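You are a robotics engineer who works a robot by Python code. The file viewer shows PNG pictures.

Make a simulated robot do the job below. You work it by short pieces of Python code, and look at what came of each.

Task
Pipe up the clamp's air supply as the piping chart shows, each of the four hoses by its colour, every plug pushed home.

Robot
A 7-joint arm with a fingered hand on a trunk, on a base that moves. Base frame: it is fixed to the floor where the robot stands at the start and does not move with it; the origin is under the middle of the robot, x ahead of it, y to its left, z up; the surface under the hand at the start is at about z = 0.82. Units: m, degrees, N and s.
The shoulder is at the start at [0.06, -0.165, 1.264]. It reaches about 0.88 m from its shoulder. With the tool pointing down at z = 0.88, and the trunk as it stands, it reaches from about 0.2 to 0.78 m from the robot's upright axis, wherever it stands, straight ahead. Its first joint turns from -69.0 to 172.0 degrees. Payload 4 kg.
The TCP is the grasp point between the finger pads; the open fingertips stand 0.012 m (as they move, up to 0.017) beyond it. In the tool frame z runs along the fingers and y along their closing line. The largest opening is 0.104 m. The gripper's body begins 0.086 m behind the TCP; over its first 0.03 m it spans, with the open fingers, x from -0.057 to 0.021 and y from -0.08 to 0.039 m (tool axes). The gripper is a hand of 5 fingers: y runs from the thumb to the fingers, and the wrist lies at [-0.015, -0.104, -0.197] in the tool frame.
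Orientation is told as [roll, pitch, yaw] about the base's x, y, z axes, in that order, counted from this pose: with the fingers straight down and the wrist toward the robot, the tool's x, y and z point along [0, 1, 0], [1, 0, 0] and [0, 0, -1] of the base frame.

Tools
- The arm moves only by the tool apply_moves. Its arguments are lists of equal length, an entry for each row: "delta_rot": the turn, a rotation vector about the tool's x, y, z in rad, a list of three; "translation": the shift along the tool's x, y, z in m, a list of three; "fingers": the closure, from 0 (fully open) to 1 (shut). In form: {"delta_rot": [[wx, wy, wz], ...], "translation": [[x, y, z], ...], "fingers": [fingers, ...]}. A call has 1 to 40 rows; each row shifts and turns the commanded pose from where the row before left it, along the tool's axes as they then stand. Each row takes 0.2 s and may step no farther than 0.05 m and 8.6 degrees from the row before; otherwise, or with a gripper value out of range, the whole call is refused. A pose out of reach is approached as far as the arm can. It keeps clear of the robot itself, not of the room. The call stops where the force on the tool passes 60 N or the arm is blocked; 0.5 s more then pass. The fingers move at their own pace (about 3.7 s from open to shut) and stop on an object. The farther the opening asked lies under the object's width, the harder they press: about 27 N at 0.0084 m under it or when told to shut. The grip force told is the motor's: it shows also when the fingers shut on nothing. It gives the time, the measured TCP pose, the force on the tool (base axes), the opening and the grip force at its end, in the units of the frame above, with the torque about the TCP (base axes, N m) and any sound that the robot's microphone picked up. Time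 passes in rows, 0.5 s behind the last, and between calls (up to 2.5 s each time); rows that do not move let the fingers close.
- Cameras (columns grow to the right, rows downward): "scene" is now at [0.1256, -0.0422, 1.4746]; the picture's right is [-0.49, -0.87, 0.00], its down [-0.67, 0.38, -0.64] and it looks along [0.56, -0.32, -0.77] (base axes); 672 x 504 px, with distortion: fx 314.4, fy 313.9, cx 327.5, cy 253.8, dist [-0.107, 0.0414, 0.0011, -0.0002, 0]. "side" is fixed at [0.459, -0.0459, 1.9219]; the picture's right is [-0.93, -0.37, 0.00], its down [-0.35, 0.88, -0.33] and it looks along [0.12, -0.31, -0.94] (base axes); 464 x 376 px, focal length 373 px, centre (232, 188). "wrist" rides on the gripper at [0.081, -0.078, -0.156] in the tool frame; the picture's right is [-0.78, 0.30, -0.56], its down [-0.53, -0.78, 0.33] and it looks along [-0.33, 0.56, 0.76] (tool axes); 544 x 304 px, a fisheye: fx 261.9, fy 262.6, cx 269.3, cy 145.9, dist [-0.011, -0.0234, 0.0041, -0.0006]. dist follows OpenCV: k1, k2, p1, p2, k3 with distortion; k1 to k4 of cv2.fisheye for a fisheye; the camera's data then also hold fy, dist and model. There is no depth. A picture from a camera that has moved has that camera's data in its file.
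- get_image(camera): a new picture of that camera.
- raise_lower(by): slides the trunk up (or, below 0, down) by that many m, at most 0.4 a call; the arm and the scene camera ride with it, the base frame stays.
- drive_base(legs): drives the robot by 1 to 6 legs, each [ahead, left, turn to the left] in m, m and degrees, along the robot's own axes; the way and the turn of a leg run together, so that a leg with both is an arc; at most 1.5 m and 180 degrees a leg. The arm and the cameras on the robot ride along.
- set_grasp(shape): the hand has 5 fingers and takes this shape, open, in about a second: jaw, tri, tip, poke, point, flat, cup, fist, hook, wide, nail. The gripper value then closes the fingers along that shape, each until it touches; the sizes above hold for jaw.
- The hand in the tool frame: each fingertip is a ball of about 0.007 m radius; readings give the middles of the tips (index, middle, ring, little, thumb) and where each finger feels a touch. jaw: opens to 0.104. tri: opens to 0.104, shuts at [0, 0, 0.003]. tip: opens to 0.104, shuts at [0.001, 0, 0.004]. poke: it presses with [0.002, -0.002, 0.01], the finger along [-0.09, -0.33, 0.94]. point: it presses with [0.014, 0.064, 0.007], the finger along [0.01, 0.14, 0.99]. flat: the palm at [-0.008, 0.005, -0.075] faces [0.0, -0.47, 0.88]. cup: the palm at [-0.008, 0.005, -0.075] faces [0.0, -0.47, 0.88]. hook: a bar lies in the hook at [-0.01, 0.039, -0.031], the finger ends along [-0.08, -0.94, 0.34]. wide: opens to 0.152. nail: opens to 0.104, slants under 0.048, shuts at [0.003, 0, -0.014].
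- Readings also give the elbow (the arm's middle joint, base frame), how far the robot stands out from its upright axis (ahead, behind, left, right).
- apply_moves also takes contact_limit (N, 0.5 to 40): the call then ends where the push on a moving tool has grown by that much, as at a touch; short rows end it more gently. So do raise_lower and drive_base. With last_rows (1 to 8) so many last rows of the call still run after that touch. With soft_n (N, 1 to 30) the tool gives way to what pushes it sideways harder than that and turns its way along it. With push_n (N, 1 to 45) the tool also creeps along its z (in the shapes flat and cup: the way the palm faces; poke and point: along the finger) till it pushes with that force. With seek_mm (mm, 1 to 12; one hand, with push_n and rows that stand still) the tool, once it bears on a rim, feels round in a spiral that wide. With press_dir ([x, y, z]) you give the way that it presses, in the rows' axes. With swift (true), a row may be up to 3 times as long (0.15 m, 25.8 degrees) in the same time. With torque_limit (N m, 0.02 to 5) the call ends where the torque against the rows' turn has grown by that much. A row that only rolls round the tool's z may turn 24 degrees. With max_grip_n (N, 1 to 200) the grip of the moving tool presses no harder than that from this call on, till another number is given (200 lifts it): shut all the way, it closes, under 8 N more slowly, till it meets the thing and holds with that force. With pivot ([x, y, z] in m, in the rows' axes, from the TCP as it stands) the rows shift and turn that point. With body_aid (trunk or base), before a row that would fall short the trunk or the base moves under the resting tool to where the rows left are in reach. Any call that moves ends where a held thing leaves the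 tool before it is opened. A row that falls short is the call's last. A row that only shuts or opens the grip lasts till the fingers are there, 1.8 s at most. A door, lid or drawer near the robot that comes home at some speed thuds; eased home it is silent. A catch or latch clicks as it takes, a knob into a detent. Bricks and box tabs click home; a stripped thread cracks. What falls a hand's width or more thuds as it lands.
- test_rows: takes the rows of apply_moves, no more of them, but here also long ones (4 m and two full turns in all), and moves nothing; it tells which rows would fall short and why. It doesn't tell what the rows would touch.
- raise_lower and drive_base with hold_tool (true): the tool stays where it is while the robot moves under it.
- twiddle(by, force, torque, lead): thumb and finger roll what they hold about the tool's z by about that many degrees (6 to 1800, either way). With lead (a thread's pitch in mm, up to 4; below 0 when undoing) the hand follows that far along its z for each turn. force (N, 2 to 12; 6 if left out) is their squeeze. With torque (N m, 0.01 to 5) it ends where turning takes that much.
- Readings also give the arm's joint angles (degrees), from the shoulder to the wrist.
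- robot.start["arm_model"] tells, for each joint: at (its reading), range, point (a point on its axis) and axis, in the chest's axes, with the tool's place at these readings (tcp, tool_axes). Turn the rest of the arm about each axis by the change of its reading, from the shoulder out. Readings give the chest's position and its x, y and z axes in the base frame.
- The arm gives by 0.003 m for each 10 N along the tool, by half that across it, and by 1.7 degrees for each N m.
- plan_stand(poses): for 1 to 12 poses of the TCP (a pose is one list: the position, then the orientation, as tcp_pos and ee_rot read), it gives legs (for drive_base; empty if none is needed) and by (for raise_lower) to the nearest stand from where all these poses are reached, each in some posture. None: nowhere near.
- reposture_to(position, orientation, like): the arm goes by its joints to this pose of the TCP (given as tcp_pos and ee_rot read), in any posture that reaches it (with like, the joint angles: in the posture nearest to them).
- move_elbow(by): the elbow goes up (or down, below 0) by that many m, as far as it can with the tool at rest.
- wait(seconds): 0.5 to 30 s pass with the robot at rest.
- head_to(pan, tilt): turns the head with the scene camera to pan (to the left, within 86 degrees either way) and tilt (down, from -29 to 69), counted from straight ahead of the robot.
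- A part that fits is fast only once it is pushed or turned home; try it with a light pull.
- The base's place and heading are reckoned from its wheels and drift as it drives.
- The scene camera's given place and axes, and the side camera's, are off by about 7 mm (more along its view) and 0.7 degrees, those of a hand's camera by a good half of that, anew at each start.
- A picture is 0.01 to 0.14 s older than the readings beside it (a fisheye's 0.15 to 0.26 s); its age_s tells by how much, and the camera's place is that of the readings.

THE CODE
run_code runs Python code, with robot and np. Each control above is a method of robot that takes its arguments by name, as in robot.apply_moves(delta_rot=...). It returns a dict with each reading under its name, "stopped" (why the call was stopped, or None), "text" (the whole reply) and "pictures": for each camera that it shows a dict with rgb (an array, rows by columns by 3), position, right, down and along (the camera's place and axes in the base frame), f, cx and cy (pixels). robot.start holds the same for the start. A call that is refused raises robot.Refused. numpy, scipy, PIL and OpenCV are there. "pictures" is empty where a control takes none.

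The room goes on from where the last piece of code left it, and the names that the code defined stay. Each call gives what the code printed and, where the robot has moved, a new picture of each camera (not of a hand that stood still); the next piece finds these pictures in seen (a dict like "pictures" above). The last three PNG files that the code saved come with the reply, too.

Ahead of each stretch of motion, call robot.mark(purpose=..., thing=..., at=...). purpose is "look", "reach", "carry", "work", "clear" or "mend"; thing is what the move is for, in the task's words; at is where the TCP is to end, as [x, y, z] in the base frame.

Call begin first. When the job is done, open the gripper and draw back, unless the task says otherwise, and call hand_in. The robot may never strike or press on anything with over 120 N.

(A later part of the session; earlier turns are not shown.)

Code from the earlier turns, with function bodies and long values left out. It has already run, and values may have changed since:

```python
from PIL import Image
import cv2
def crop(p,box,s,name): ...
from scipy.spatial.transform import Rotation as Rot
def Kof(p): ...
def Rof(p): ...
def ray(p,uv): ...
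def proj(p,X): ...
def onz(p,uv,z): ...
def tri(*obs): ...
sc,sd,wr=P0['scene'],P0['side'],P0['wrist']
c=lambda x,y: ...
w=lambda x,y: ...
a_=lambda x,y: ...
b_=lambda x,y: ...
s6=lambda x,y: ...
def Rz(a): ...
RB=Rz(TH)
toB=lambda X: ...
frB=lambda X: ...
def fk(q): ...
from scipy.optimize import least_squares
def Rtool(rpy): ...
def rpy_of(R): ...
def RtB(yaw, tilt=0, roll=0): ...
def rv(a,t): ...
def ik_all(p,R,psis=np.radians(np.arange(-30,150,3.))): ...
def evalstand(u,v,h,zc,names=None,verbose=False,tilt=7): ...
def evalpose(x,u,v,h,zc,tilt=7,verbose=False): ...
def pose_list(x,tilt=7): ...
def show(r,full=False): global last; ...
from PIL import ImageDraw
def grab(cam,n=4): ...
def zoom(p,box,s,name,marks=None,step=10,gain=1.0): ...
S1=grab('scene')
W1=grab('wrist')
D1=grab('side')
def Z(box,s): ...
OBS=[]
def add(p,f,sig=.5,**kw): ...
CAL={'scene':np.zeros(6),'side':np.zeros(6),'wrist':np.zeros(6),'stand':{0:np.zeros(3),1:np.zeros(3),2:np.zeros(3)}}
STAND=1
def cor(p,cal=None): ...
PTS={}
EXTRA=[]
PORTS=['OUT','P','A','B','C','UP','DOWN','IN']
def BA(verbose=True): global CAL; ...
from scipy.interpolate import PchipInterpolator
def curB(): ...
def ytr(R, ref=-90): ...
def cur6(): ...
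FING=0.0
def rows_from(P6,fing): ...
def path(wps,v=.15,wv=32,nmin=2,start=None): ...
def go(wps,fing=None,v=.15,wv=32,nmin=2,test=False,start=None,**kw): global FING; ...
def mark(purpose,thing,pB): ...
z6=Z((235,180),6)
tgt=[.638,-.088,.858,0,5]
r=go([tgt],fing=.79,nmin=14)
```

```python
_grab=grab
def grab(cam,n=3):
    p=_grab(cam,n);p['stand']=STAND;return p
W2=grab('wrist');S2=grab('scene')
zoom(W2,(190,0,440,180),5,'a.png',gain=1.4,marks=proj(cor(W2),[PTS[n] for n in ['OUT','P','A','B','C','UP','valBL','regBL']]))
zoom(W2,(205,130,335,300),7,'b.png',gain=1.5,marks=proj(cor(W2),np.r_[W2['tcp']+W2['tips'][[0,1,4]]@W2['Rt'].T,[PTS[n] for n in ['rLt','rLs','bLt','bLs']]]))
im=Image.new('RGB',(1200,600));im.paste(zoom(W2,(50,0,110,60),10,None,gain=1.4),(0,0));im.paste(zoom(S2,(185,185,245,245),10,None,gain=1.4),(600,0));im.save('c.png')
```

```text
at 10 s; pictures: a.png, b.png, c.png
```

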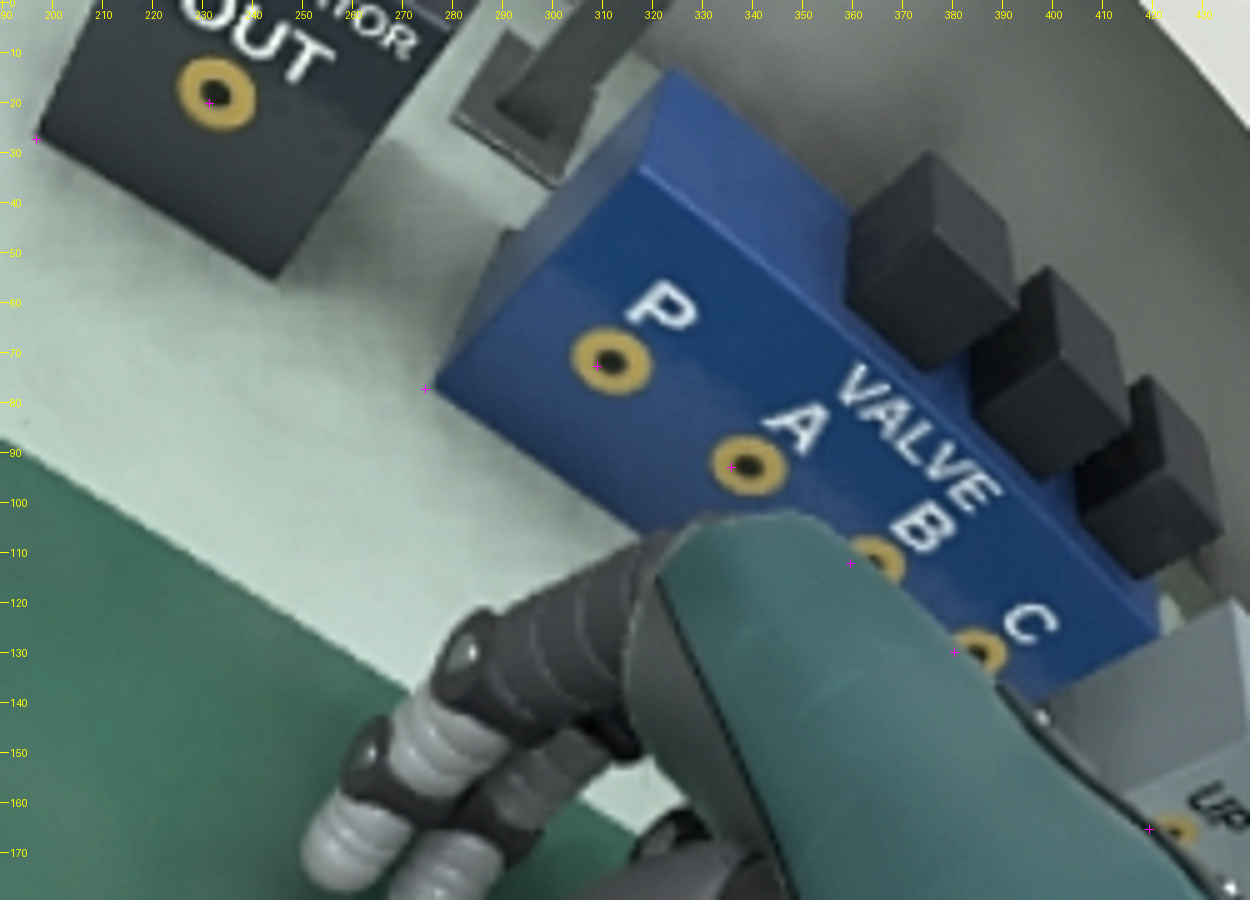

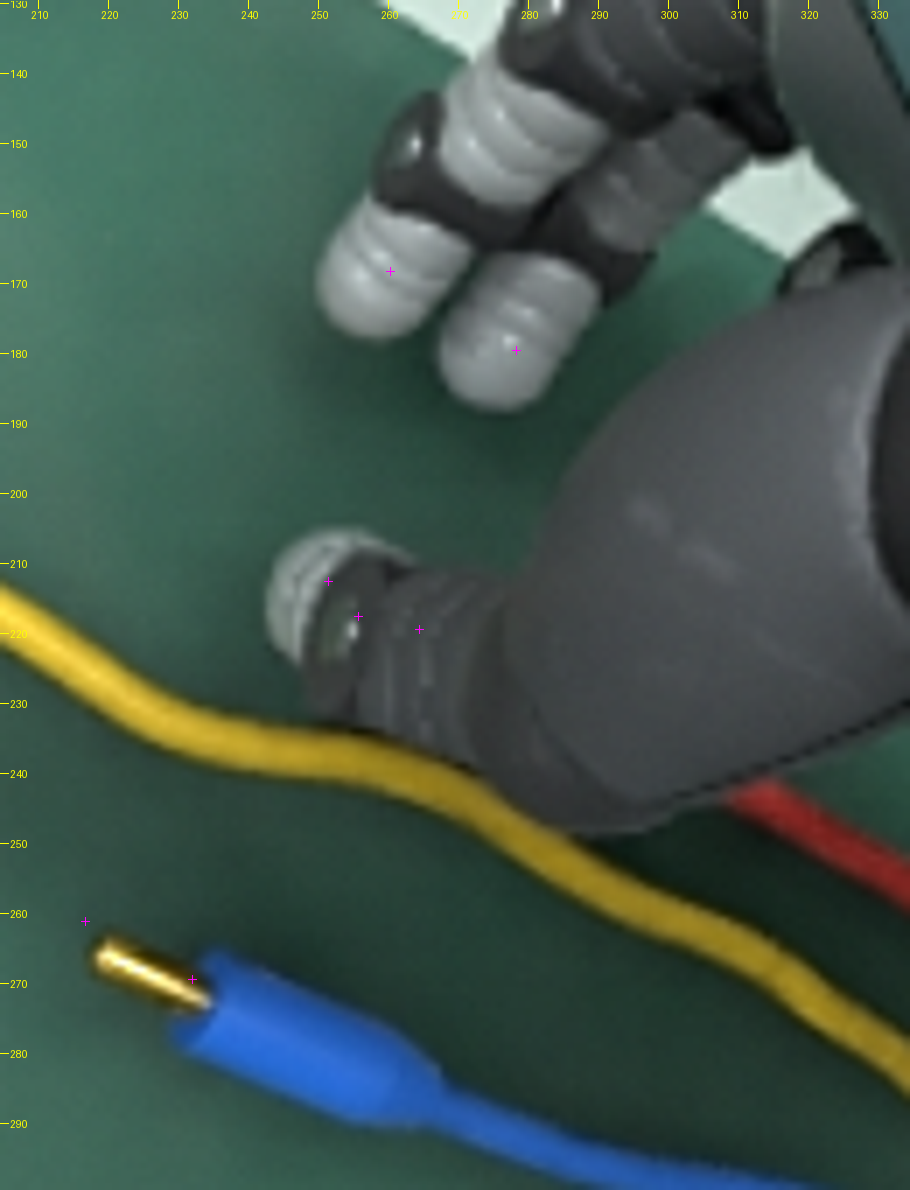

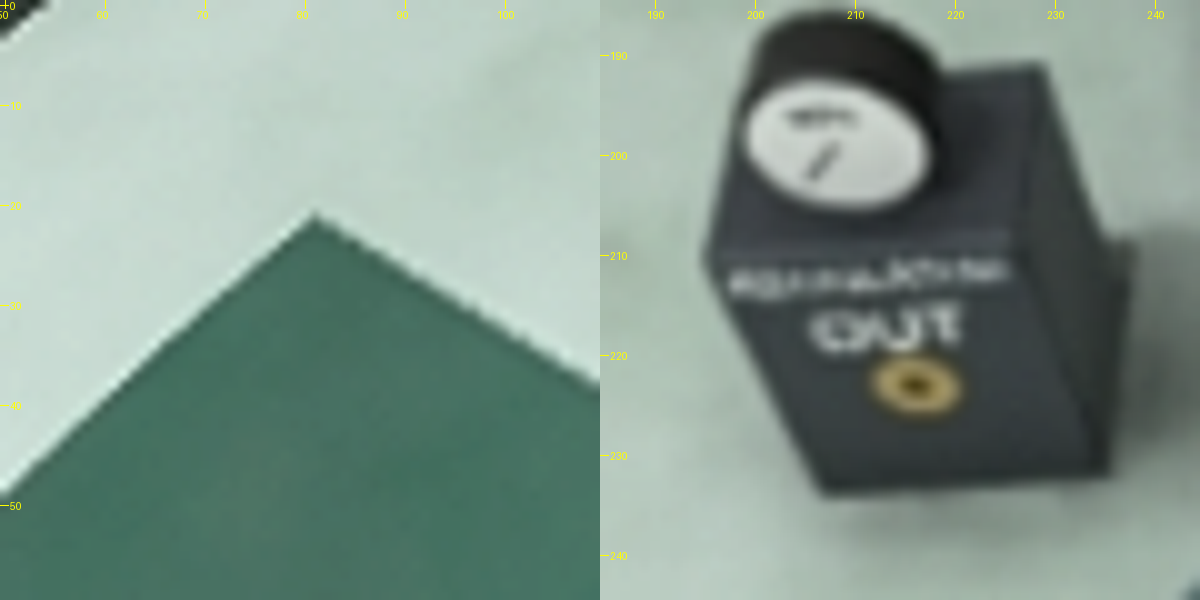

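```python
add(W2,Z((190,0),5),OUT=(216.5,93),P=(611.5,361),A=(749,466),B=(869,562),C=(975,656),UP=(1173,832),valBL=(432,385),regBL=(35,133))
add(W2,Z((205,130),7),bLt=(97,951),bLs=(197,999))
add(W2,Z((50,0),10),matFL=(314,211))
add(S2,Z((185,185),10),OUT=(316,385),regBL=(220,498))
def tipobs(p,idx,uv,sig=1.):
    EXTRA.append(lambda cal,X,p=p:(proj(cor(dict(p,stand=STAND),cal),p['tcp']+p['tips'][idx]@p['Rt'].T)-np.array(uv))/sig)
z=Z((205,130),7);tipobs(W2,[0,1,4],[z(373,283),z(497,353),z(342,603)])
BA()
for xy in [(60,746),(130,750),(180,738),(220,726),(260,721),(300,725),(340,729),(400,727)]:
    print(toB(onz(cor(S1),z6(*xy),PTS['rLs'][2]-.0035)))
zz=PTS['bLs'][2]
print([toB(onz(cor(W2),z(*xy),zz)) for xy in [(218,948),(178,1048),(398,1025),(355,1122),(432,1105)]])
```

```text
scene rms 0.23 []
side rms 0.3 [('yRt', array([ 0.2, -1. ]))]
wrist rms 0.18 []
scene rms 0.38 [('matFL', array([0.7, 1.4]))]
wrist rms 0.28 []
wrist rms 0.25 [('UP', array([-0.9,  0.2]))]
scene rms 0.12 []
extra [ 0.2 -1.3 -0.1 -0.3  0.1  0.6]
{'scene': array([-0.0037, -0.002 ,  0.008 ,  0.0073,  0.002 ,  0.0009]), 'side': array([-0.0025,  0.0007,  0.0064, -0.0002,  0.0064, -0.0039]), 'wrist': array([ 0.0023, -0.0013, -0.0114, -0.0043,  0.005 , -0.0027]), 'stand': {1: array([0., 0., 0.]), 0: array([-0.0008, -0.0041, -0.0049]), 2: array([ 0., -0., -0.])}}
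A [ 0.7956 -0.1362  0.8595] [1.8 2.1 3.5]
B [ 0.7959 -0.1782  0.8596] [1.8 2.3 3.5]
C [ 0.7959 -0.221   0.8595] [1.8 2.4 3.5]
DOWN [ 0.797  -0.4234  0.8595] [2.  3.2 3.6]
IN [ 0.7975 -0.5308  0.8595] [2.3 3.9 3.6]
OUT [0.7946 0.0132 0.8593] [2.  1.8 3.5]
P [ 0.7954 -0.0943  0.8595] [1.9 2.  3.5]
UP [ 0.7966 -0.3231  0.8599] [1.8 2.8 3.5]
bLs [ 0.575  -0.0984  0.828 ] [1.2 1.8 3.6]
bLt [ 0.5758 -0.0846  0.8281] [1.3 1.7 3.6]
bRt [ 0.5377 -0.7159  0.828 ] [2.7 4.6 3.7]
clBL [ 0.798  -0.2986  0.821 ] [2.2 2.8 3.7]
matFL [0.7129 0.1614 0.8208] [2.1 1.7 3.6]
matFR [ 0.7137 -0.6763  0.8212] [2.8 4.7 3.7]
matNL [0.4352 0.1603 0.8209] [1.8 1.5 3.7]
matNR [ 0.4369 -0.6779  0.8209] [2.6 4.4 3.7]
rLs [ 0.6279 -0.1114  0.828 ] [1.6 1.9 3.7]
rLt [ 0.628  -0.0975  0.828 ] [1.6 1.9 3.7]
rRt [ 0.6323 -0.728   0.828 ] [2.9 4.8 3.7]
regBL [0.7953 0.0471 0.8208] [2.2 1.8 3.7]
valBL [ 0.7959 -0.0677  0.8211] [2.1 2.  3.7]
valBR [ 0.7969 -0.2472  0.8211] [2.2 2.6 3.7]
wLs [0.5093 0.135  0.828 ] [1.9 1.6 3.7]
wLt [0.5099 0.1481 0.8282] [1.9 1.5 3.7]
wRt [ 0.4922 -0.4816  0.828 ] [2.1 3.3 3.7]
yLt [0.6124 0.2121 0.828 ] [2.2 1.6 3.7]
yRt [ 0.6045 -0.418   0.828 ] [1.9 3.  3.7]
[ 0.6084 -0.0569  0.8245]
[ 0.6053 -0.0807  0.8245]
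[ 0.6087 -0.0975  0.8245]
[ 0.6122 -0.1109  0.8245]
[ 0.6132 -0.1244  0.8245]
[ 0.6108 -0.1379  0.8245]
[ 0.6083 -0.1514  0.8245]
[ 0.6076 -0.1716  0.8245]
[array([ 0.5817, -0.0985,  0.828 ]), array([ 0.5687, -0.0982,  0.828 ]), array([ 0.581 , -0.1239,  0.828 ]), array([ 0.5676, -0.1227,  0.828 ]), array([ 0.5728, -0.1319,  0.828 ])]
at 10 s; pictures: none, as the robot has not moved
```

```python
r=go([[.637,-.0865,.826,0,5]],v=.018,contact_limit=2.0);print(r['text'])
W3=grab('wrist')
zoom(W3,(190,130,335,300),7,'b.png',gain=1.5,marks=proj(cor(W3),np.r_[W3['tcp']+W3['tips'][[0,1,4]]@W3['Rt'].T,[PTS[n] for n in ['rLt','rLs','bLt','bLs']]]))
```

```text
t 12.4 stopped stopped in row 10: the force on the tool changed by as much as was asked; the commanded pose now lies on the row's line, as far along as the tool got | B pos [ 0.6376 -0.0865  0.8325] rpyB [5.  0.1 0.2] | F_B [-0.7  0.1  0.2] T [-0.02, -0.02, 0.0] | w 0.0207 gf 0.2
   q [74.4, 26.3, -105.8, 116.3, -149.6, 86.6, -64.4] elbowB [ 0.613 -0.417  1.107] chest [0.1381, -0.2547, 1.1999]
   joints allow a turn about the tool's z of : [310.0, -90.0]
   stopped in row 10 : the force on the tool changed by as much as was asked; the commanded pose now lies on the row's line, as far along as the tool got
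clock: 12.4
tcp_pos: [0.5982, -0.2371, 0.8325]
ee_rot: [5.0, 0.1, -13.7]
contact_force: [-0.6, 0.3, 0.2]
wrist_torque: [-0.02, -0.02, 0.0]
grip_width: 0.0207
gripper_force: 0.2
shape: tri
fingertips: [[0.0096, 0.0178, 0.003], [-0.0092, 0.0186, 0.004], [-0.0252, -0.007, -0.0542], [-0.0353, -0.0086, -0.0622], [-0.0007, -0.0195, 0.0025]]
joint angles: [74.4, 26.3, -105.8, 116.3, -149.6, 86.6, -64.4]
elbow: [0.4944, -0.552, 1.1073]
joints allow a turn about the tool's z of: [310.0, -90.0]
trunk travel left (down, up): [-0.695, 0.215]
robot x, y, heading: [0.1349, -0.2514, -0.2]
stands out: [0.519, 0.24, 0.24, 0.368]
chest position: [0.1381, -0.2547, 1.1999]
chest axes: [[1.0, -0.0016, -0.0025], [0.0016, 1.0, 0.0017], [0.0025, -0.0017, 1.0]]
head pan, tilt: [-17.9, 55.9]
stopped in row 10: the force on the tool changed by as much as was asked; the commanded pose now lies on the row's line, as far along as the tool got
at 12 s; pictures: scene, wrist, side, b.png
```

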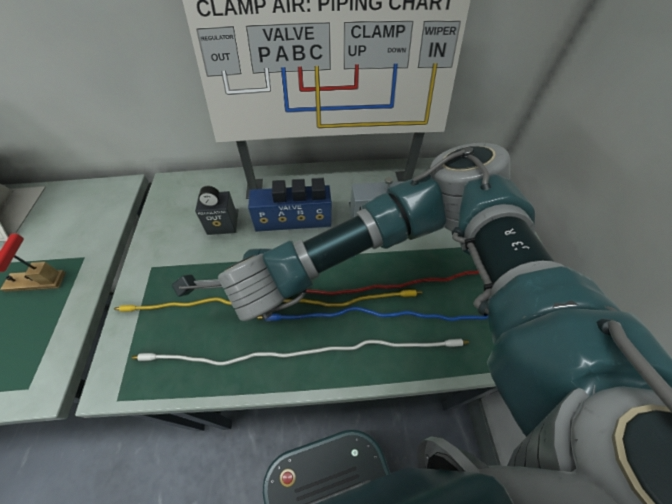

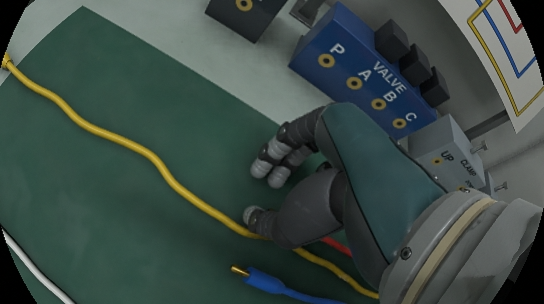

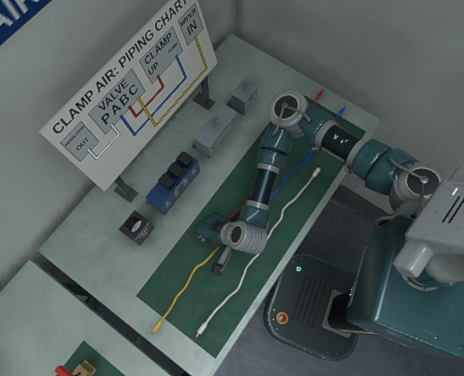

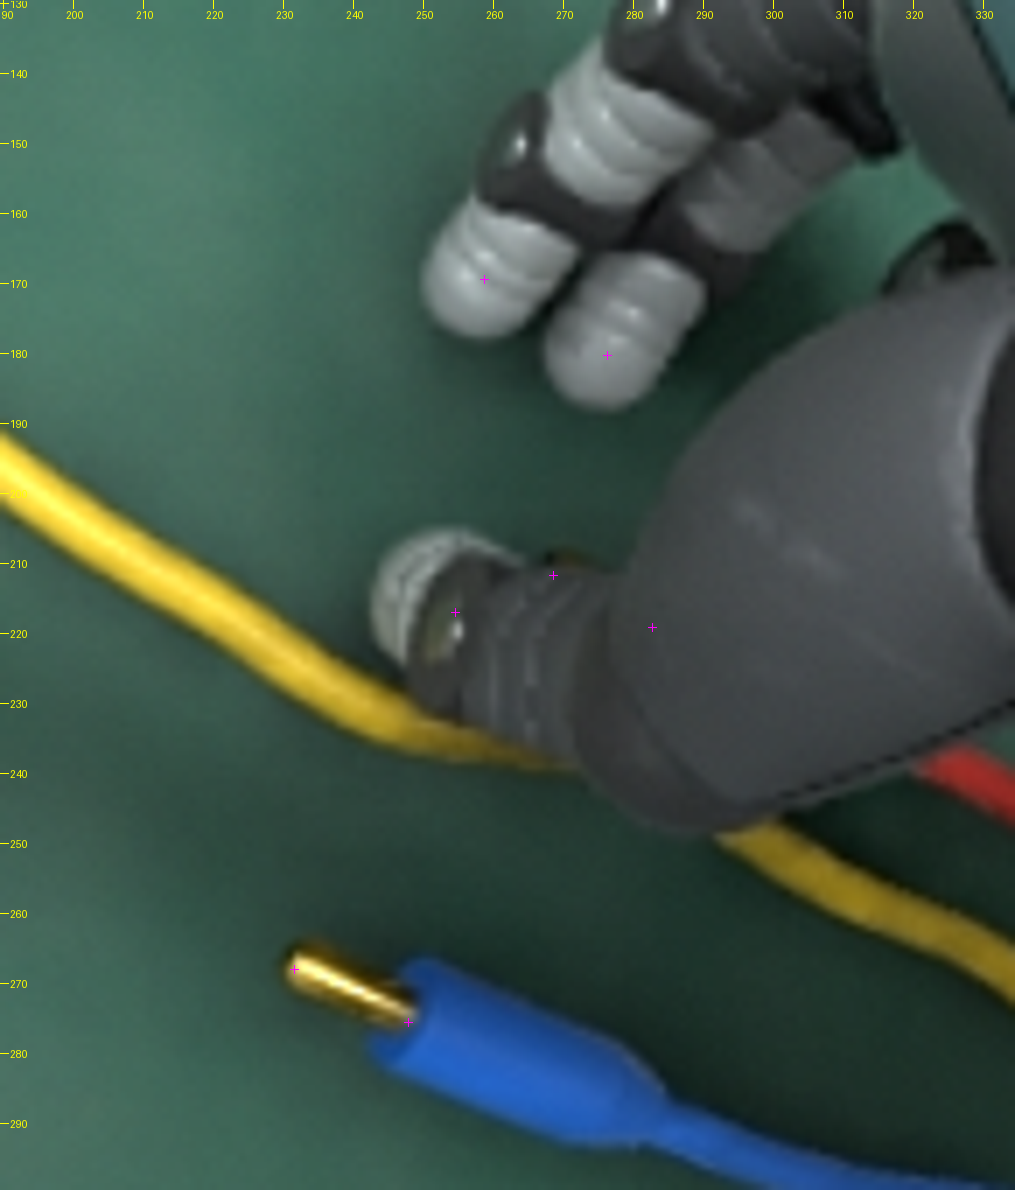

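```python
def ringfit(p,n,X=None,dbg=None):
    # rectify the device face round the port and find the brass ring's middle
    q=cor(p);X=toB(PTS[n]) if X is None else X;g=np.arange(-20,20.01,.25)/1000
    V,Zz=np.meshgrid(-g,-g);G=np.c_[np.full(V.size,X[0]),X[1]+V.ravel(),X[2]+Zz.ravel()]
    uv=proj(q,frB(G)).reshape(len(g),len(g),2).astype(np.float32);im=cv2.remap(p['rgb'],uv[...,0],uv[...,1],cv2.INTER_CUBIC)
    f=im.astype(np.float32);y=(f[...,0]-f[...,2])+.3*f[...,0]
    t=np.arange(-11,11.01,.25);rr=np.hypot(*np.meshgrid(t,t));T=cv2.GaussianBlur(((rr<9.3)&(rr>3.4)).astype(np.float32),(0,0),2)
    m=cv2.matchTemplate(y,T,cv2.TM_CCOEFF_NORMED);i,j=np.unravel_index(m.argmax(),m.shape);i+=len(t)//2;j+=len(t)//2
    if dbg is not None: im=im.copy();cv2.circle(im,(int(j),int(i)),37,(255,0,255));dbg.append(im)
    return uv[i,j].astype(float),float(m.max()),(V[i,j]*1000,Zz[i,j]*1000)
def addrings(p,names,sig=.3):
    dbg=[]
    for n in names:
        uv,s,d=ringfit(p,n,dbg=dbg);print(n,uv.round(1),round(s,2),np.round(d,1))
        if s>.7: OBS.append((p,n,uv,sig))
    return np.hstack(dbg)
d=addrings(W3,['P','A','B','C','UP']);Image.fromarray(d).save('c.png')
add(W3,Z((190,130),7),bLt=(290,966),bLs=(398,1013))
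EXTRA.append(lambda cal,X:(X['valBL'][2]-.8205)/.001)
BA(['B','rLs','rLt'])
g=toB(PTS['rLs'])
r=go([[g[0]+.003,g[1]+.011,.8328,0,5],[g[0]+.0007,g[1]-.0175,.8328,0,5]],v=.025,contact_limit=8)
if not r['stopped']:
    FING=1.;r=robot.apply_moves(delta_rot=[[0,0,0]]*2,translation=[[0,0,0]]*2,fingers=[1,1]);show(r);print(r['fingertips'])
W4=grab('wrist')
zoom(W4,(190,130,335,300),7,'b.png',gain=1.5)
```

```text
P [326.   60.4] 0.95 [ 0.5 -0.2]
A [353.8  82.9] 0.95 [ 0.5 -0.2]
B [378.3 103.9] 0.94 [ 0.2 -0.2]
C [398.9 122.9] 0.92 [ 1.2 -0. ]
UP [436.6 161. ] 0.91 [ 0.5 -0.2]
scene rms 0.24 []
side rms 0.29 [('yRt', array([ 0.2, -1. ]))]
wrist rms 0.18 []
scene rms 0.37 [('matFL', array([0.6, 1.5]))]
wrist rms 0.32 [('bLt', array([0.4, 1. ]))]
wrist rms 0.4 [('UP', array([-1.1,  0.1]))]
scene rms 0.09 []
wrist rms 0.28 []
extra [ 0.1 -1.2 -0.1 -0.3  0.1  0.6]
extra [-0.1]
{'scene': array([-0.0036, -0.0016,  0.0069,  0.0081,  0.0022,  0.0016]), 'side': array([-0.0022,  0.0002,  0.0043,  0.0002,  0.0059, -0.0029]), 'wrist': array([ 0.0025, -0.001 , -0.0116, -0.0028,  0.0046, -0.0018]), 'stand': {1: array([0., 0., 0.]), 0: array([-0.0011, -0.0037, -0.0046]), 2: array([ 0.,  0., -0.])}}
B [ 0.7969 -0.1786  0.859 ] [1.1 1.3 1.4]
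rLs [ 0.6283 -0.1113  0.8272] [1.1 1.  1.5]
rLt [ 0.6285 -0.0973  0.8273] [1.  1.  1.5]
t 14.9 stopped None | B pos [ 0.6293 -0.1283  0.833 ] rpyB [ 4.9 -0.1 -0.2] | F_B [-0.5  0.8  1.3] T [0.01, -0.03, -0.02] | w 0.0212 gf 0.0
   q [74.4, 33.1, -107.8, 122.8, -152.5, 86.3, -63.5] elbowB [ 0.604 -0.457  1.115] chest [0.1379, -0.255, 1.1999]
   touch : [None, [-0.0127, 0.0162, 0.0126], None, None, None]
   joints allow a turn about the tool's z of : [280.0, -90.0]
t 16.6 stopped None | B pos [ 0.6298 -0.1289  0.8359] rpyB [ 4.8 -0.2 -0.3] | F_B [ 0.1 -1.4  5.9] T [-0.01, -0.03, -0.03] | w 0.0047 gf 11.6
   q [74.6, 33.2, -107.7, 122.9, -152.4, 86.5, -63.6] elbowB [ 0.605 -0.457  1.114] chest [0.1366, -0.2547, 1.2005]
   mean force : [0.14, -0.56, 2.64]
   touch : [[0.0089, 0.005, 0.0064], [-0.0068, 0.0057, 0.0054], None, None, [0.0021, -0.0048, 0.0046]]
   joints allow a turn about the tool's z of : [280.0, -90.0]
[[0.0084, 0.009, 0.0044], [-0.0092, 0.0092, 0.0027], [-0.0253, -0.0071, -0.0625], [-0.0357, -0.0071, -0.0695], [0.0026, -0.0085, 0.0012]]
at 17 s; pictures: scene, wrist, side, c.png, b.png
```

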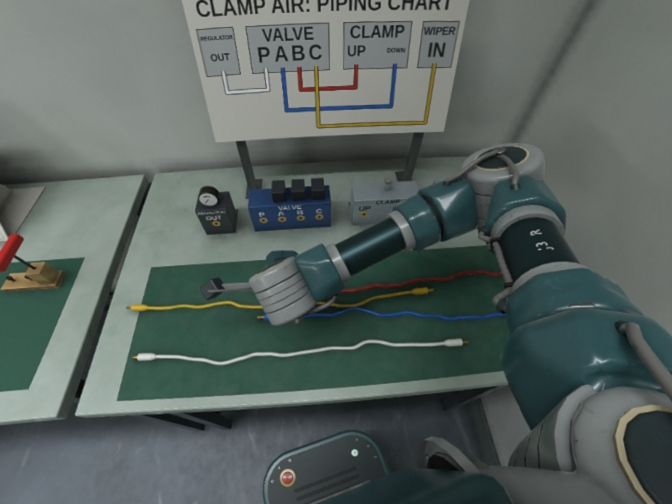

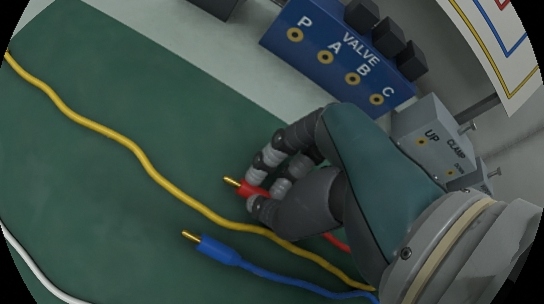

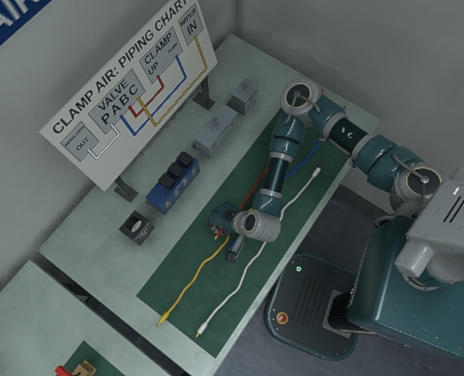

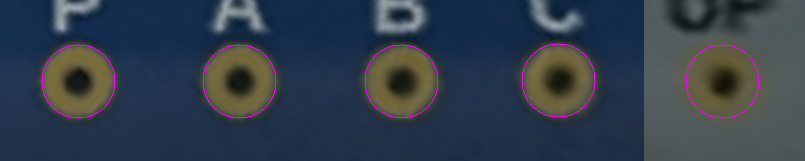

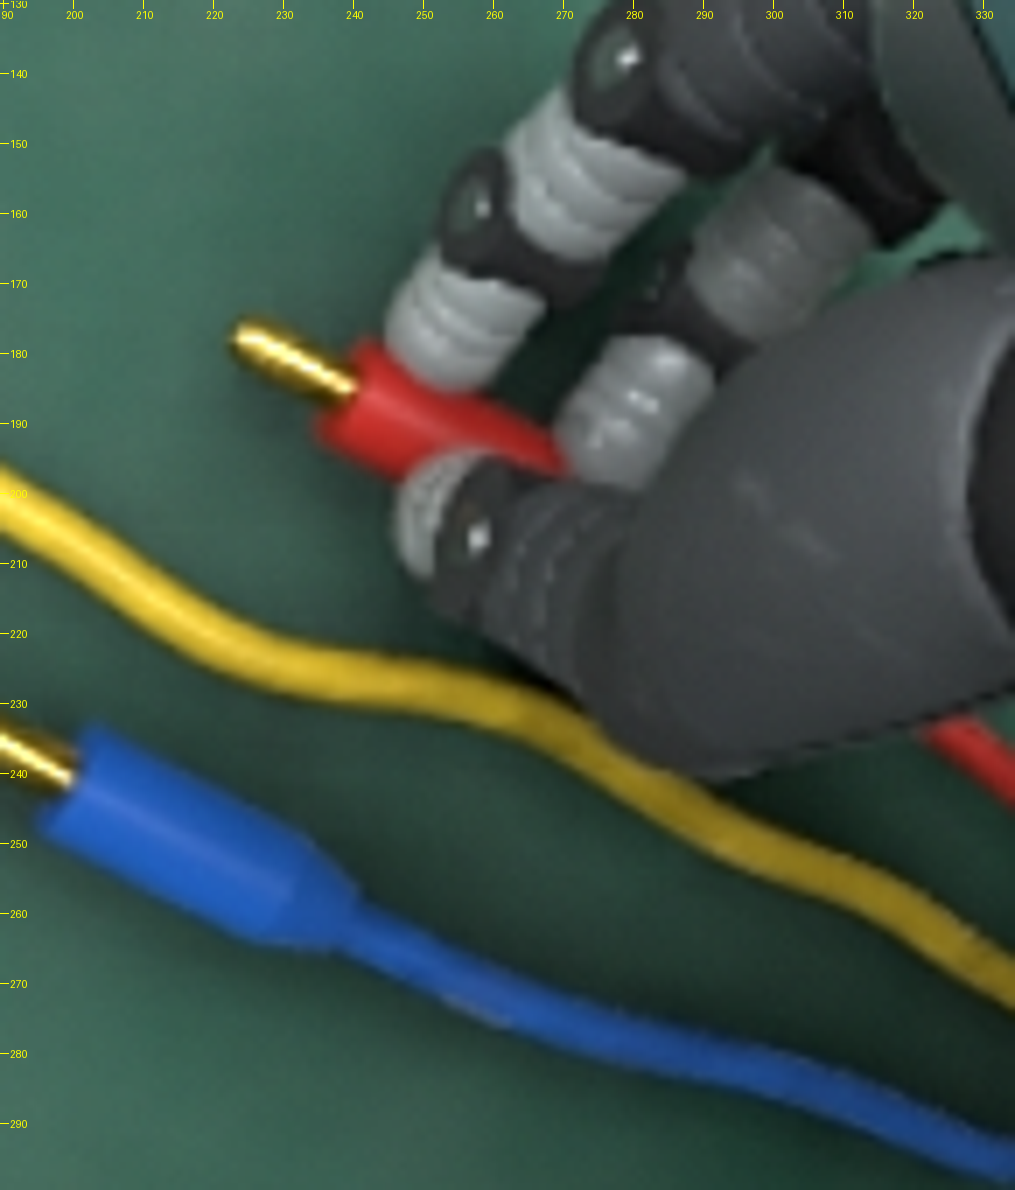

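```python
z=Z((190,130),7)
for xy in [(100,560),(200,635),(280,670),(400,688),(500,708),(600,762),(720,840)]:
    print('yellow',toB(onz(cor(W4),z(*xy),.8235)))
print('red',toB(onz(cor(W4),z(237,334),.8268)),toB(onz(cor(W4),z(342,386),.8268)))
addrings(W4,['P','A','B','C','UP','DOWN']);
mark('mend','red hose, left plug',[.629,-.129,.86])
def hold(f,n=1,**kw):
    global FING
    FING=f;r=robot.apply_moves(delta_rot=[[0,0,0]]*n,translation=[[0,0,0]]*n,fingers=[f]*n,**kw);show(r);return r
P6=path([[.629,-.129,.861,0,0]],v=.06,start=[.6293,-.1283,.833,0,5,0]);P6=np.r_[P6[:1],P6]
r=robot.apply_moves(**rows_from(P6,.82));show(r)
r=robot.set_grasp(shape='nail');show(r);print(r['fingertips'])
r=hold(.8,3);print(r['fingertips'])
W5=grab('wrist')
zoom(W5,(190,110,335,280),7,'b.png',gain=1.5)
```

```text
yellow [ 0.5992 -0.095   0.8235]
yellow [ 0.5968 -0.108   0.8235]
yellow [ 0.5972 -0.1176  0.8235]
yellow [ 0.6012 -0.1311  0.8235]
yellow [ 0.6041 -0.1433  0.8235]
yellow [ 0.6032 -0.1574  0.8235]
yellow [ 0.6002 -0.176   0.8235]
red [ 0.6281 -0.0981  0.8268] [ 0.6288 -0.1114  0.8268]
P [294.5  34.3] 0.95 [-1.5 -0.5]
A [324.9  56.7] 0.95 [-1.8 -0.2]
B [352.1  78.6] 0.94 [-1.8 -0.5]
C [376.1  99.1] 0.93 [-1.5 -0.2]
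UP [420.8 141.3] 0.93 [-1.5 -0. ]
DOWN [449.9 172.3] 0.89 [-2.   0.8]
t 19.8 stopped None | B pos [ 0.6292 -0.1305  0.8614] rpyB [ 0.2  0.  -0.3] | F_B [-0.2 -0.   0. ] T [-0.03, -0.02, -0.02] | w 0.018 gf 0.1
   q [78.0, 30.9, -105.8, 123.7, -145.7, 92.3, -66.3] elbowB [ 0.613 -0.441  1.134] chest [0.1376, -0.2547, 1.1999]
   joints allow a turn about the tool's z of : [270.0, -80.0]
t 20.7 stopped None | B pos [ 0.629  -0.1304  0.8612] rpyB [ 0.2  0.  -0.3] | F_B [-0.4  0.2 -0.4] T [-0.01, -0.01, 0.01] | w 0.0979 gf 0.1
   q [78.0, 30.9, -105.8, 123.7, -145.7, 92.3, -66.3] elbowB [ 0.613 -0.441  1.134] chest [0.1375, -0.2547, 1.1999]
[[0.0001, 0.0575, 0.0027], [-0.0089, -0.0027, -0.0445], [-0.0254, -0.007, -0.0559], [-0.037, -0.0078, -0.0617], [0.0001, -0.0586, 0.0019]]
t 23.5 stopped None | B pos [ 0.629  -0.1304  0.8612] rpyB [ 0.2  0.  -0.3] | F_B [-0.1 -0.9 -0.7] T [0.0, 0.02, 0.01] | w 0.0217 gf 0.1
   q [78.0, 30.9, -105.8, 123.7, -145.7, 92.3, -66.3] elbowB [ 0.613 -0.441  1.134] chest [0.1376, -0.2547, 1.1999]
   mean force : [0.03, 0.21, -0.1]
   joints allow a turn about the tool's z of : [270.0, -80.0]
[[0.0029, 0.0182, -0.0144], [-0.0093, -0.0039, -0.0467], [-0.0251, -0.0077, -0.0553], [-0.0365, -0.008, -0.0607], [0.0024, -0.0177, -0.0152]]
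at 24 s; pictures: scene, wrist, side, b.png
```

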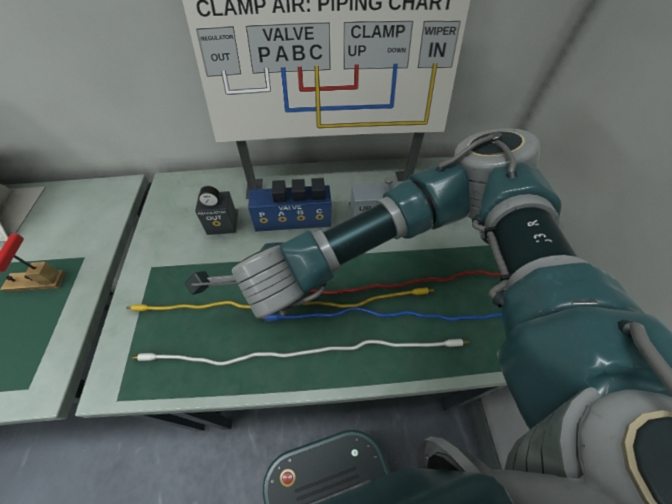

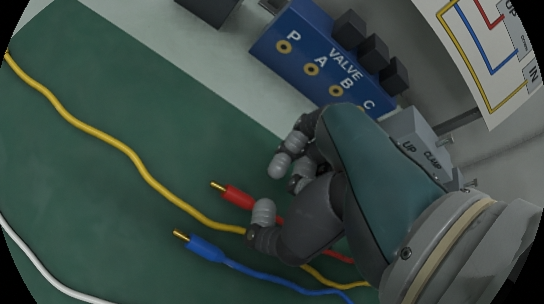

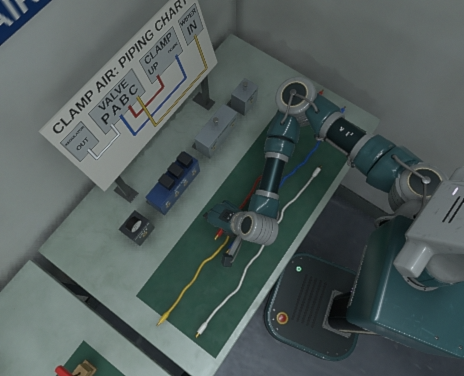

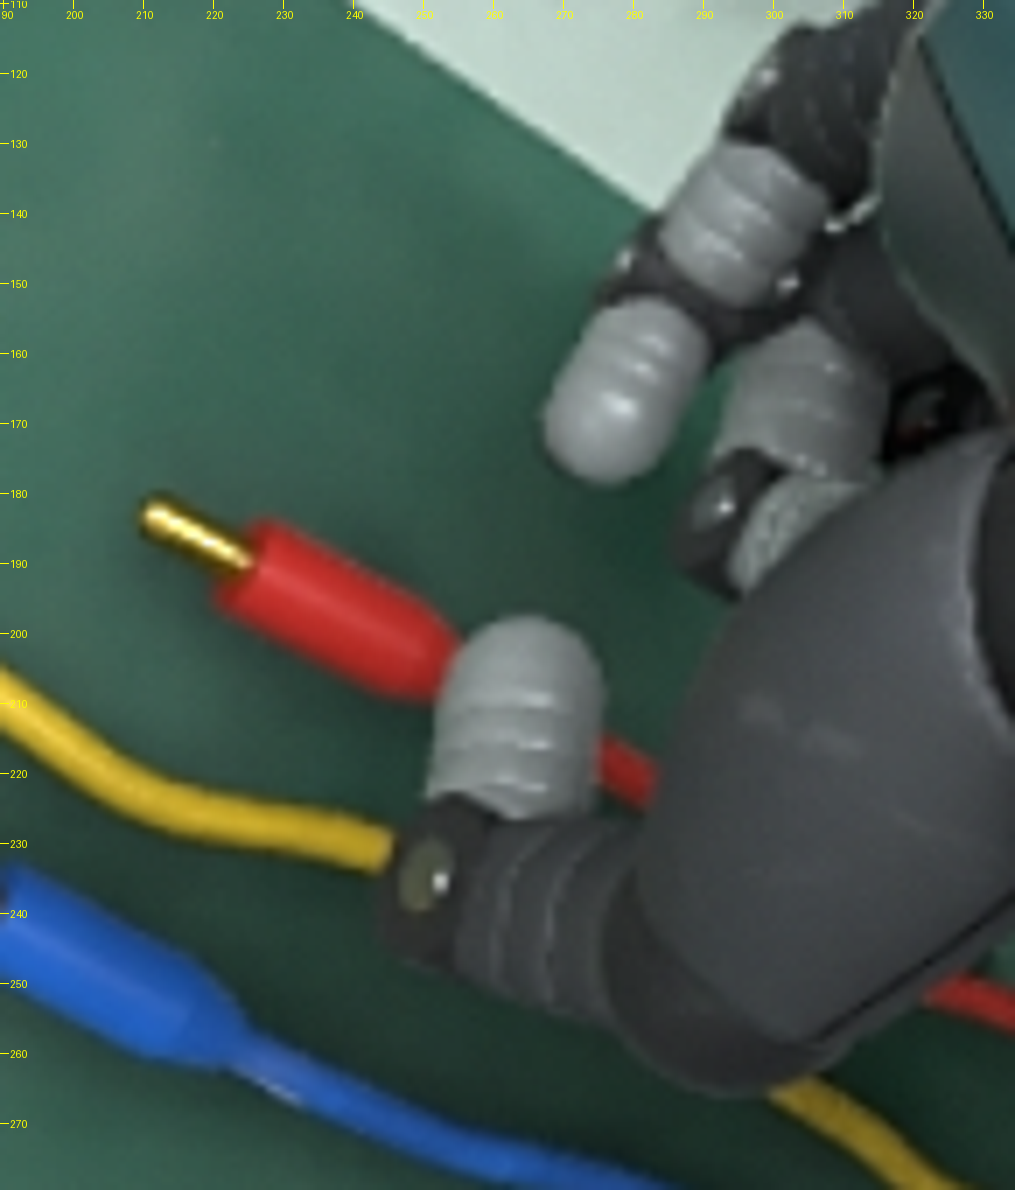

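```python
def toolcam(p):
    q=cor(dict(p,stand=STAND));Rt=p['Rt'];R=Rt.T@Rof(q)
    return dict(q,position=Rt.T@(q['position']-p['tcp']),right=R[:,0],down=R[:,1],along=R[:,2])
def onplane(q,uv,ax,val):
    d=ray(q,uv);return q['position']+d*(val-q['position'][ax])/d[ax]
z=Z((190,110),7);q=toolcam(W5)
for n,xy in dict(thumbtip=(525,690),thumbDIP=(470,880),thumbMCP=(690,960),idxtip=(605,425),idxDIP=(675,300),idxPIP=(815,120)).items():
    print(n,[onplane(q,z(*xy),0,x).round(4) for x in(0,.003,.006,.01)])
print('red',toB(onz(cor(W5),z(146,511),.8268)),toB(onz(cor(W5),z(237,558),.8268)),toB(onz(cor(W5),z(403,648),.8268)))
print('blue',toB(onz(cor(W5),z(155,1017),.8268)))
q=toolcam(W3);z=Z((190,130),7)
for n,xy in dict(thumbtip=(447,603),thumbDIP=(490,650),idxtip=(478,283),idxDIP=(545,185),idxPIP=(680,50)).items():
    print('tri',n,[onplane(q,z(*xy),0,x).round(4) for x in(0,.003,.006,.01)])
```

```text
thumbtip [array([ 0.    , -0.0141, -0.0067]), array([ 0.003 , -0.0165, -0.0123]), array([ 0.006 , -0.0189, -0.018 ]), array([ 0.01  , -0.0221, -0.0255])]
thumbDIP [array([ 0.    , -0.036 , -0.0089]), array([ 0.003 , -0.0376, -0.0145]), array([ 0.006 , -0.0392, -0.02  ]), array([ 0.01  , -0.0414, -0.0275])]
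thumbMCP [array([ 0.    , -0.0456, -0.0482]), array([ 0.003 , -0.0469, -0.0524]), array([ 0.006 , -0.0482, -0.0566]), array([ 0.01  , -0.0499, -0.0621])]
idxtip [array([ 0.    ,  0.0203, -0.0042]), array([ 0.003 ,  0.0166, -0.0099]), array([ 0.006 ,  0.013 , -0.0157]), array([ 0.01  ,  0.0081, -0.0233])]
idxDIP [array([ 0.    ,  0.0357, -0.0107]), array([ 0.003 ,  0.0315, -0.0162]), array([ 0.006 ,  0.0273, -0.0217]), array([ 0.01  ,  0.0217, -0.029 ])]
idxPIP [array([ 0.    ,  0.0543, -0.0292]), array([ 0.003 ,  0.0494, -0.034 ]), array([ 0.006 ,  0.0446, -0.0389]), array([ 0.01  ,  0.0381, -0.0453])]
red [ 0.6279 -0.096   0.8268] [ 0.6286 -0.1089  0.8268] [ 0.6292 -0.1337  0.8268]
blue [ 0.5733 -0.121   0.8268]
tri thumbtip [array([ 0.    , -0.0185,  0.0037]), array([ 0.003 , -0.0207, -0.0023]), array([ 0.006 , -0.0229, -0.0083]), array([ 0.01  , -0.0259, -0.0164])]
tri thumbDIP [array([ 0.    , -0.0255, -0.009 ]), array([ 0.003 , -0.0274, -0.0146]), array([ 0.006 , -0.0294, -0.0202]), array([ 0.01  , -0.032 , -0.0276])]
tri idxtip [array([0.    , 0.0305, 0.0263]), array([0.003 , 0.0266, 0.0195]), array([0.006 , 0.0226, 0.0127]), array([0.01  , 0.0173, 0.0036])]
tri idxDIP [array([0.    , 0.043 , 0.0174]), array([0.003 , 0.0386, 0.0109]), array([0.006 , 0.0342, 0.0043]), array([ 0.01  ,  0.0284, -0.0043])]
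tri idxPIP [array([ 0.    ,  0.0549, -0.0062]), array([ 0.003 ,  0.0501, -0.0119]), array([ 0.006 ,  0.0453, -0.0176]), array([ 0.01  ,  0.0389, -0.0251])]
at 24 s; pictures: none, as the robot has not moved
```

```python
GT=np.array([.0027,.0007,-.0148])
def at(p,yaw,tilt=0,roll=0,pt=None):
    pt=GT if pt is None else pt
    return np.r_[np.array(p)-RtB(yaw,tilt,roll)@pt,yaw,tilt,roll]
def gB():
    p,R=curB();return p+R@GT
print([toB(onz(cor(W5),xy,.8235)) for xy in [(168,191),(180,199),(191,208)]])
mark('reach','red hose, left plug',at([.632,-.126,.8285],2,8))
r=go([at([.648,-.092,.856],2,8),at([.654,-.083,.838],2,8)],v=.08)
r=go([at([.654,-.083,.824],2,8)],v=.015,contact_limit=2);print(gB())
W6=grab('wrist')
zoom(W6,(190,130,335,300),7,'b.png',gain=1.5)
```

```text
[array([ 0.6039, -0.068 ,  0.8235]), array([ 0.6032, -0.0796,  0.8235]), array([ 0.6011, -0.0909,  0.8235])]
t 25.3 stopped None | B pos [ 0.6533 -0.0825  0.8226] rpyB [ 7.8 -0.3  1.9] | F_B [-0.2  0.6  0.4] T [0.02, 0.02, 0.01] | w 0.0218 gf 0.0
   q [73.3, 28.1, -106.1, 114.2, -152.6, 80.2, -65.6] elbowB [ 0.608 -0.428  1.105] chest [0.1377, -0.2545, 1.1999]
   joints allow a turn about the tool's z of : [310.0, -110.0]
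t 27.1 stopped stopped in row 6: the force on the tool changed by as much as was asked; the commanded pose now lies on the row's line, as far along as the tool got | B pos [ 0.6532 -0.084   0.8117] rpyB [ 7.9 -0.1  1.9] | F_B [-0.4 -0.8  2.7] T [-0.02, 0.04, 0.02] | w 0.0213 gf 0.1
   q [72.5, 28.2, -106.6, 113.2, -153.6, 79.2, -65.4] elbowB [ 0.609 -0.427  1.104] chest [0.1373, -0.2547, 1.1999]
   touch : [None, None, None, None, [-0.0018, -0.0195, -0.0065]]
   joints allow a turn about the tool's z of : [310.0, -110.0]
   stopped in row 6 : the force on the tool changed by as much as was asked; the commanded pose now lies on the row's line, as far along as the tool got
[ 0.6539 -0.0834  0.8267]
at 27 s; pictures: scene, wrist, side, b.png
```

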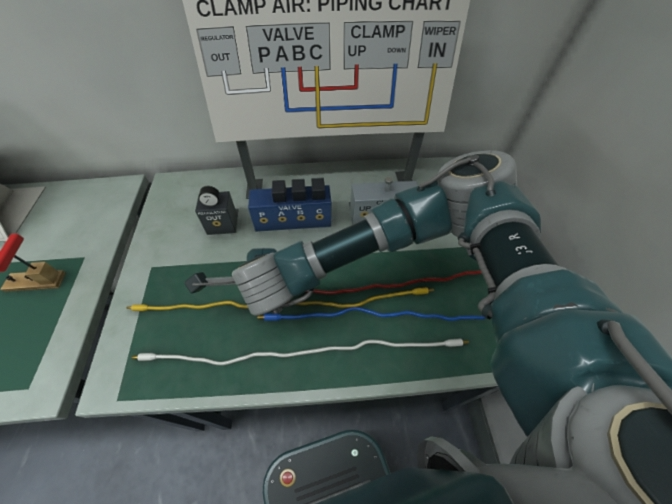

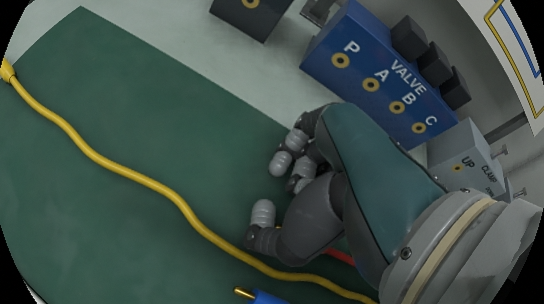

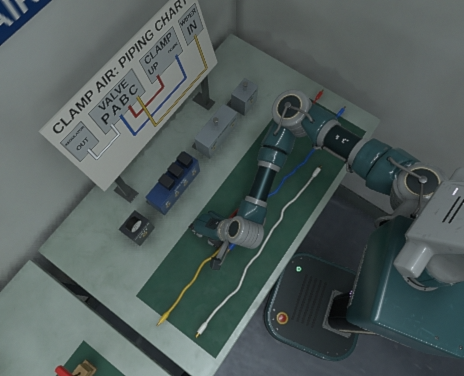

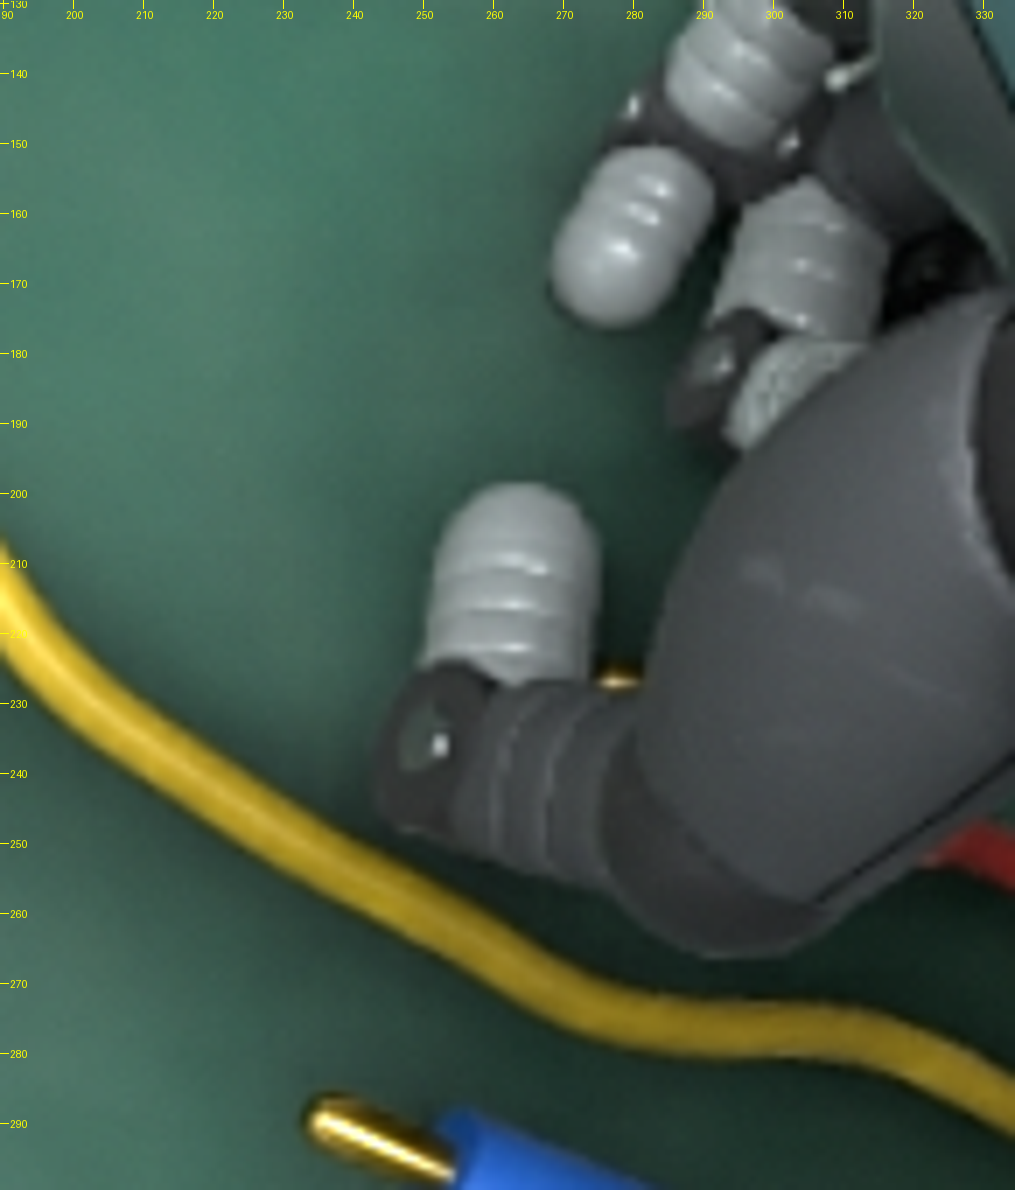

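```python
addrings(W5,['P','A','B']);addrings(W6,['P','A','B','C','UP']);
r=go([at([.637,-.0845,.8282],2,8),at([.632,-.100,.8282],2,8),at([.6315,-.126,.8282],2,8)],v=.025,contact_limit=8);print(gB())
if not r['stopped']:
    r=hold(1.,5,max_grip_n=8,push_n=3);print(r['fingertips'],gB())
W7=grab('wrist')
zoom(W7,(190,130,335,300),7,'b.png',gain=1.5)
```

```text
P [283.3  46.5] 0.95 [ 0.5 -0.2]
A [310.7  68.9] 0.95 [ 0.5 -0. ]
B [335.5  90.5] 0.94 [ 0.5 -0.2]
P [339.9  60.1] 0.96 [-0.2 -0.2]
A [370.3  84.4] 0.95 [-0.5 -0.2]
B [396.4 107.2] 0.94 [-0.8 -0.5]
C [418.4 127.5] 0.93 [-0.5 -0.2]
UP [457.  167.6] 0.92 [-0.8 -0.2]
t 30.2 stopped None | B pos [ 0.6307 -0.126   0.8146] rpyB [8.  0.1 2.1] | F_B [-0.4 -0.2 -0.1] T [0.01, -0.02, -0.02] | w 0.0212 gf 0.1
   q [72.1, 35.1, -108.8, 121.6, -157.0, 80.2, -63.8] elbowB [ 0.599 -0.468  1.101] chest [0.1374, -0.255, 1.1999]
   joints allow a turn about the tool's z of : [320.0, -100.0]
[ 0.6314 -0.1253  0.8296]
t 32.6 stopped None | B pos [ 0.6312 -0.1249  0.8139] rpyB [8.  0.  2.1] | F_B [0.9 0.8 3.5] T [-0.02, -0.01, 0.0] | w 0.0074 gf 7.4
   q [72.0, 35.0, -108.8, 121.3, -157.2, 80.0, -63.8] elbowB [ 0.595 -0.469  1.105] chest [0.1372, -0.2549, 1.1999]
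   mean force : [0.51, -0.51, 3.64]
   touch : [[0.004, 0.0052, -0.0133], None, None, None, [0.0027, -0.0077, -0.015]]
   joints allow a turn about the tool's z of : [320.0, -100.0]
[[0.0038, 0.0099, -0.0134], [-0.0091, -0.0042, -0.0583], [-0.025, -0.0054, -0.0655], [-0.0371, -0.0053, -0.0698], [0.004, -0.013, -0.0164]] [ 0.6319 -0.1243  0.8289]
at 33 s; pictures: scene, wrist, side, b.png
```

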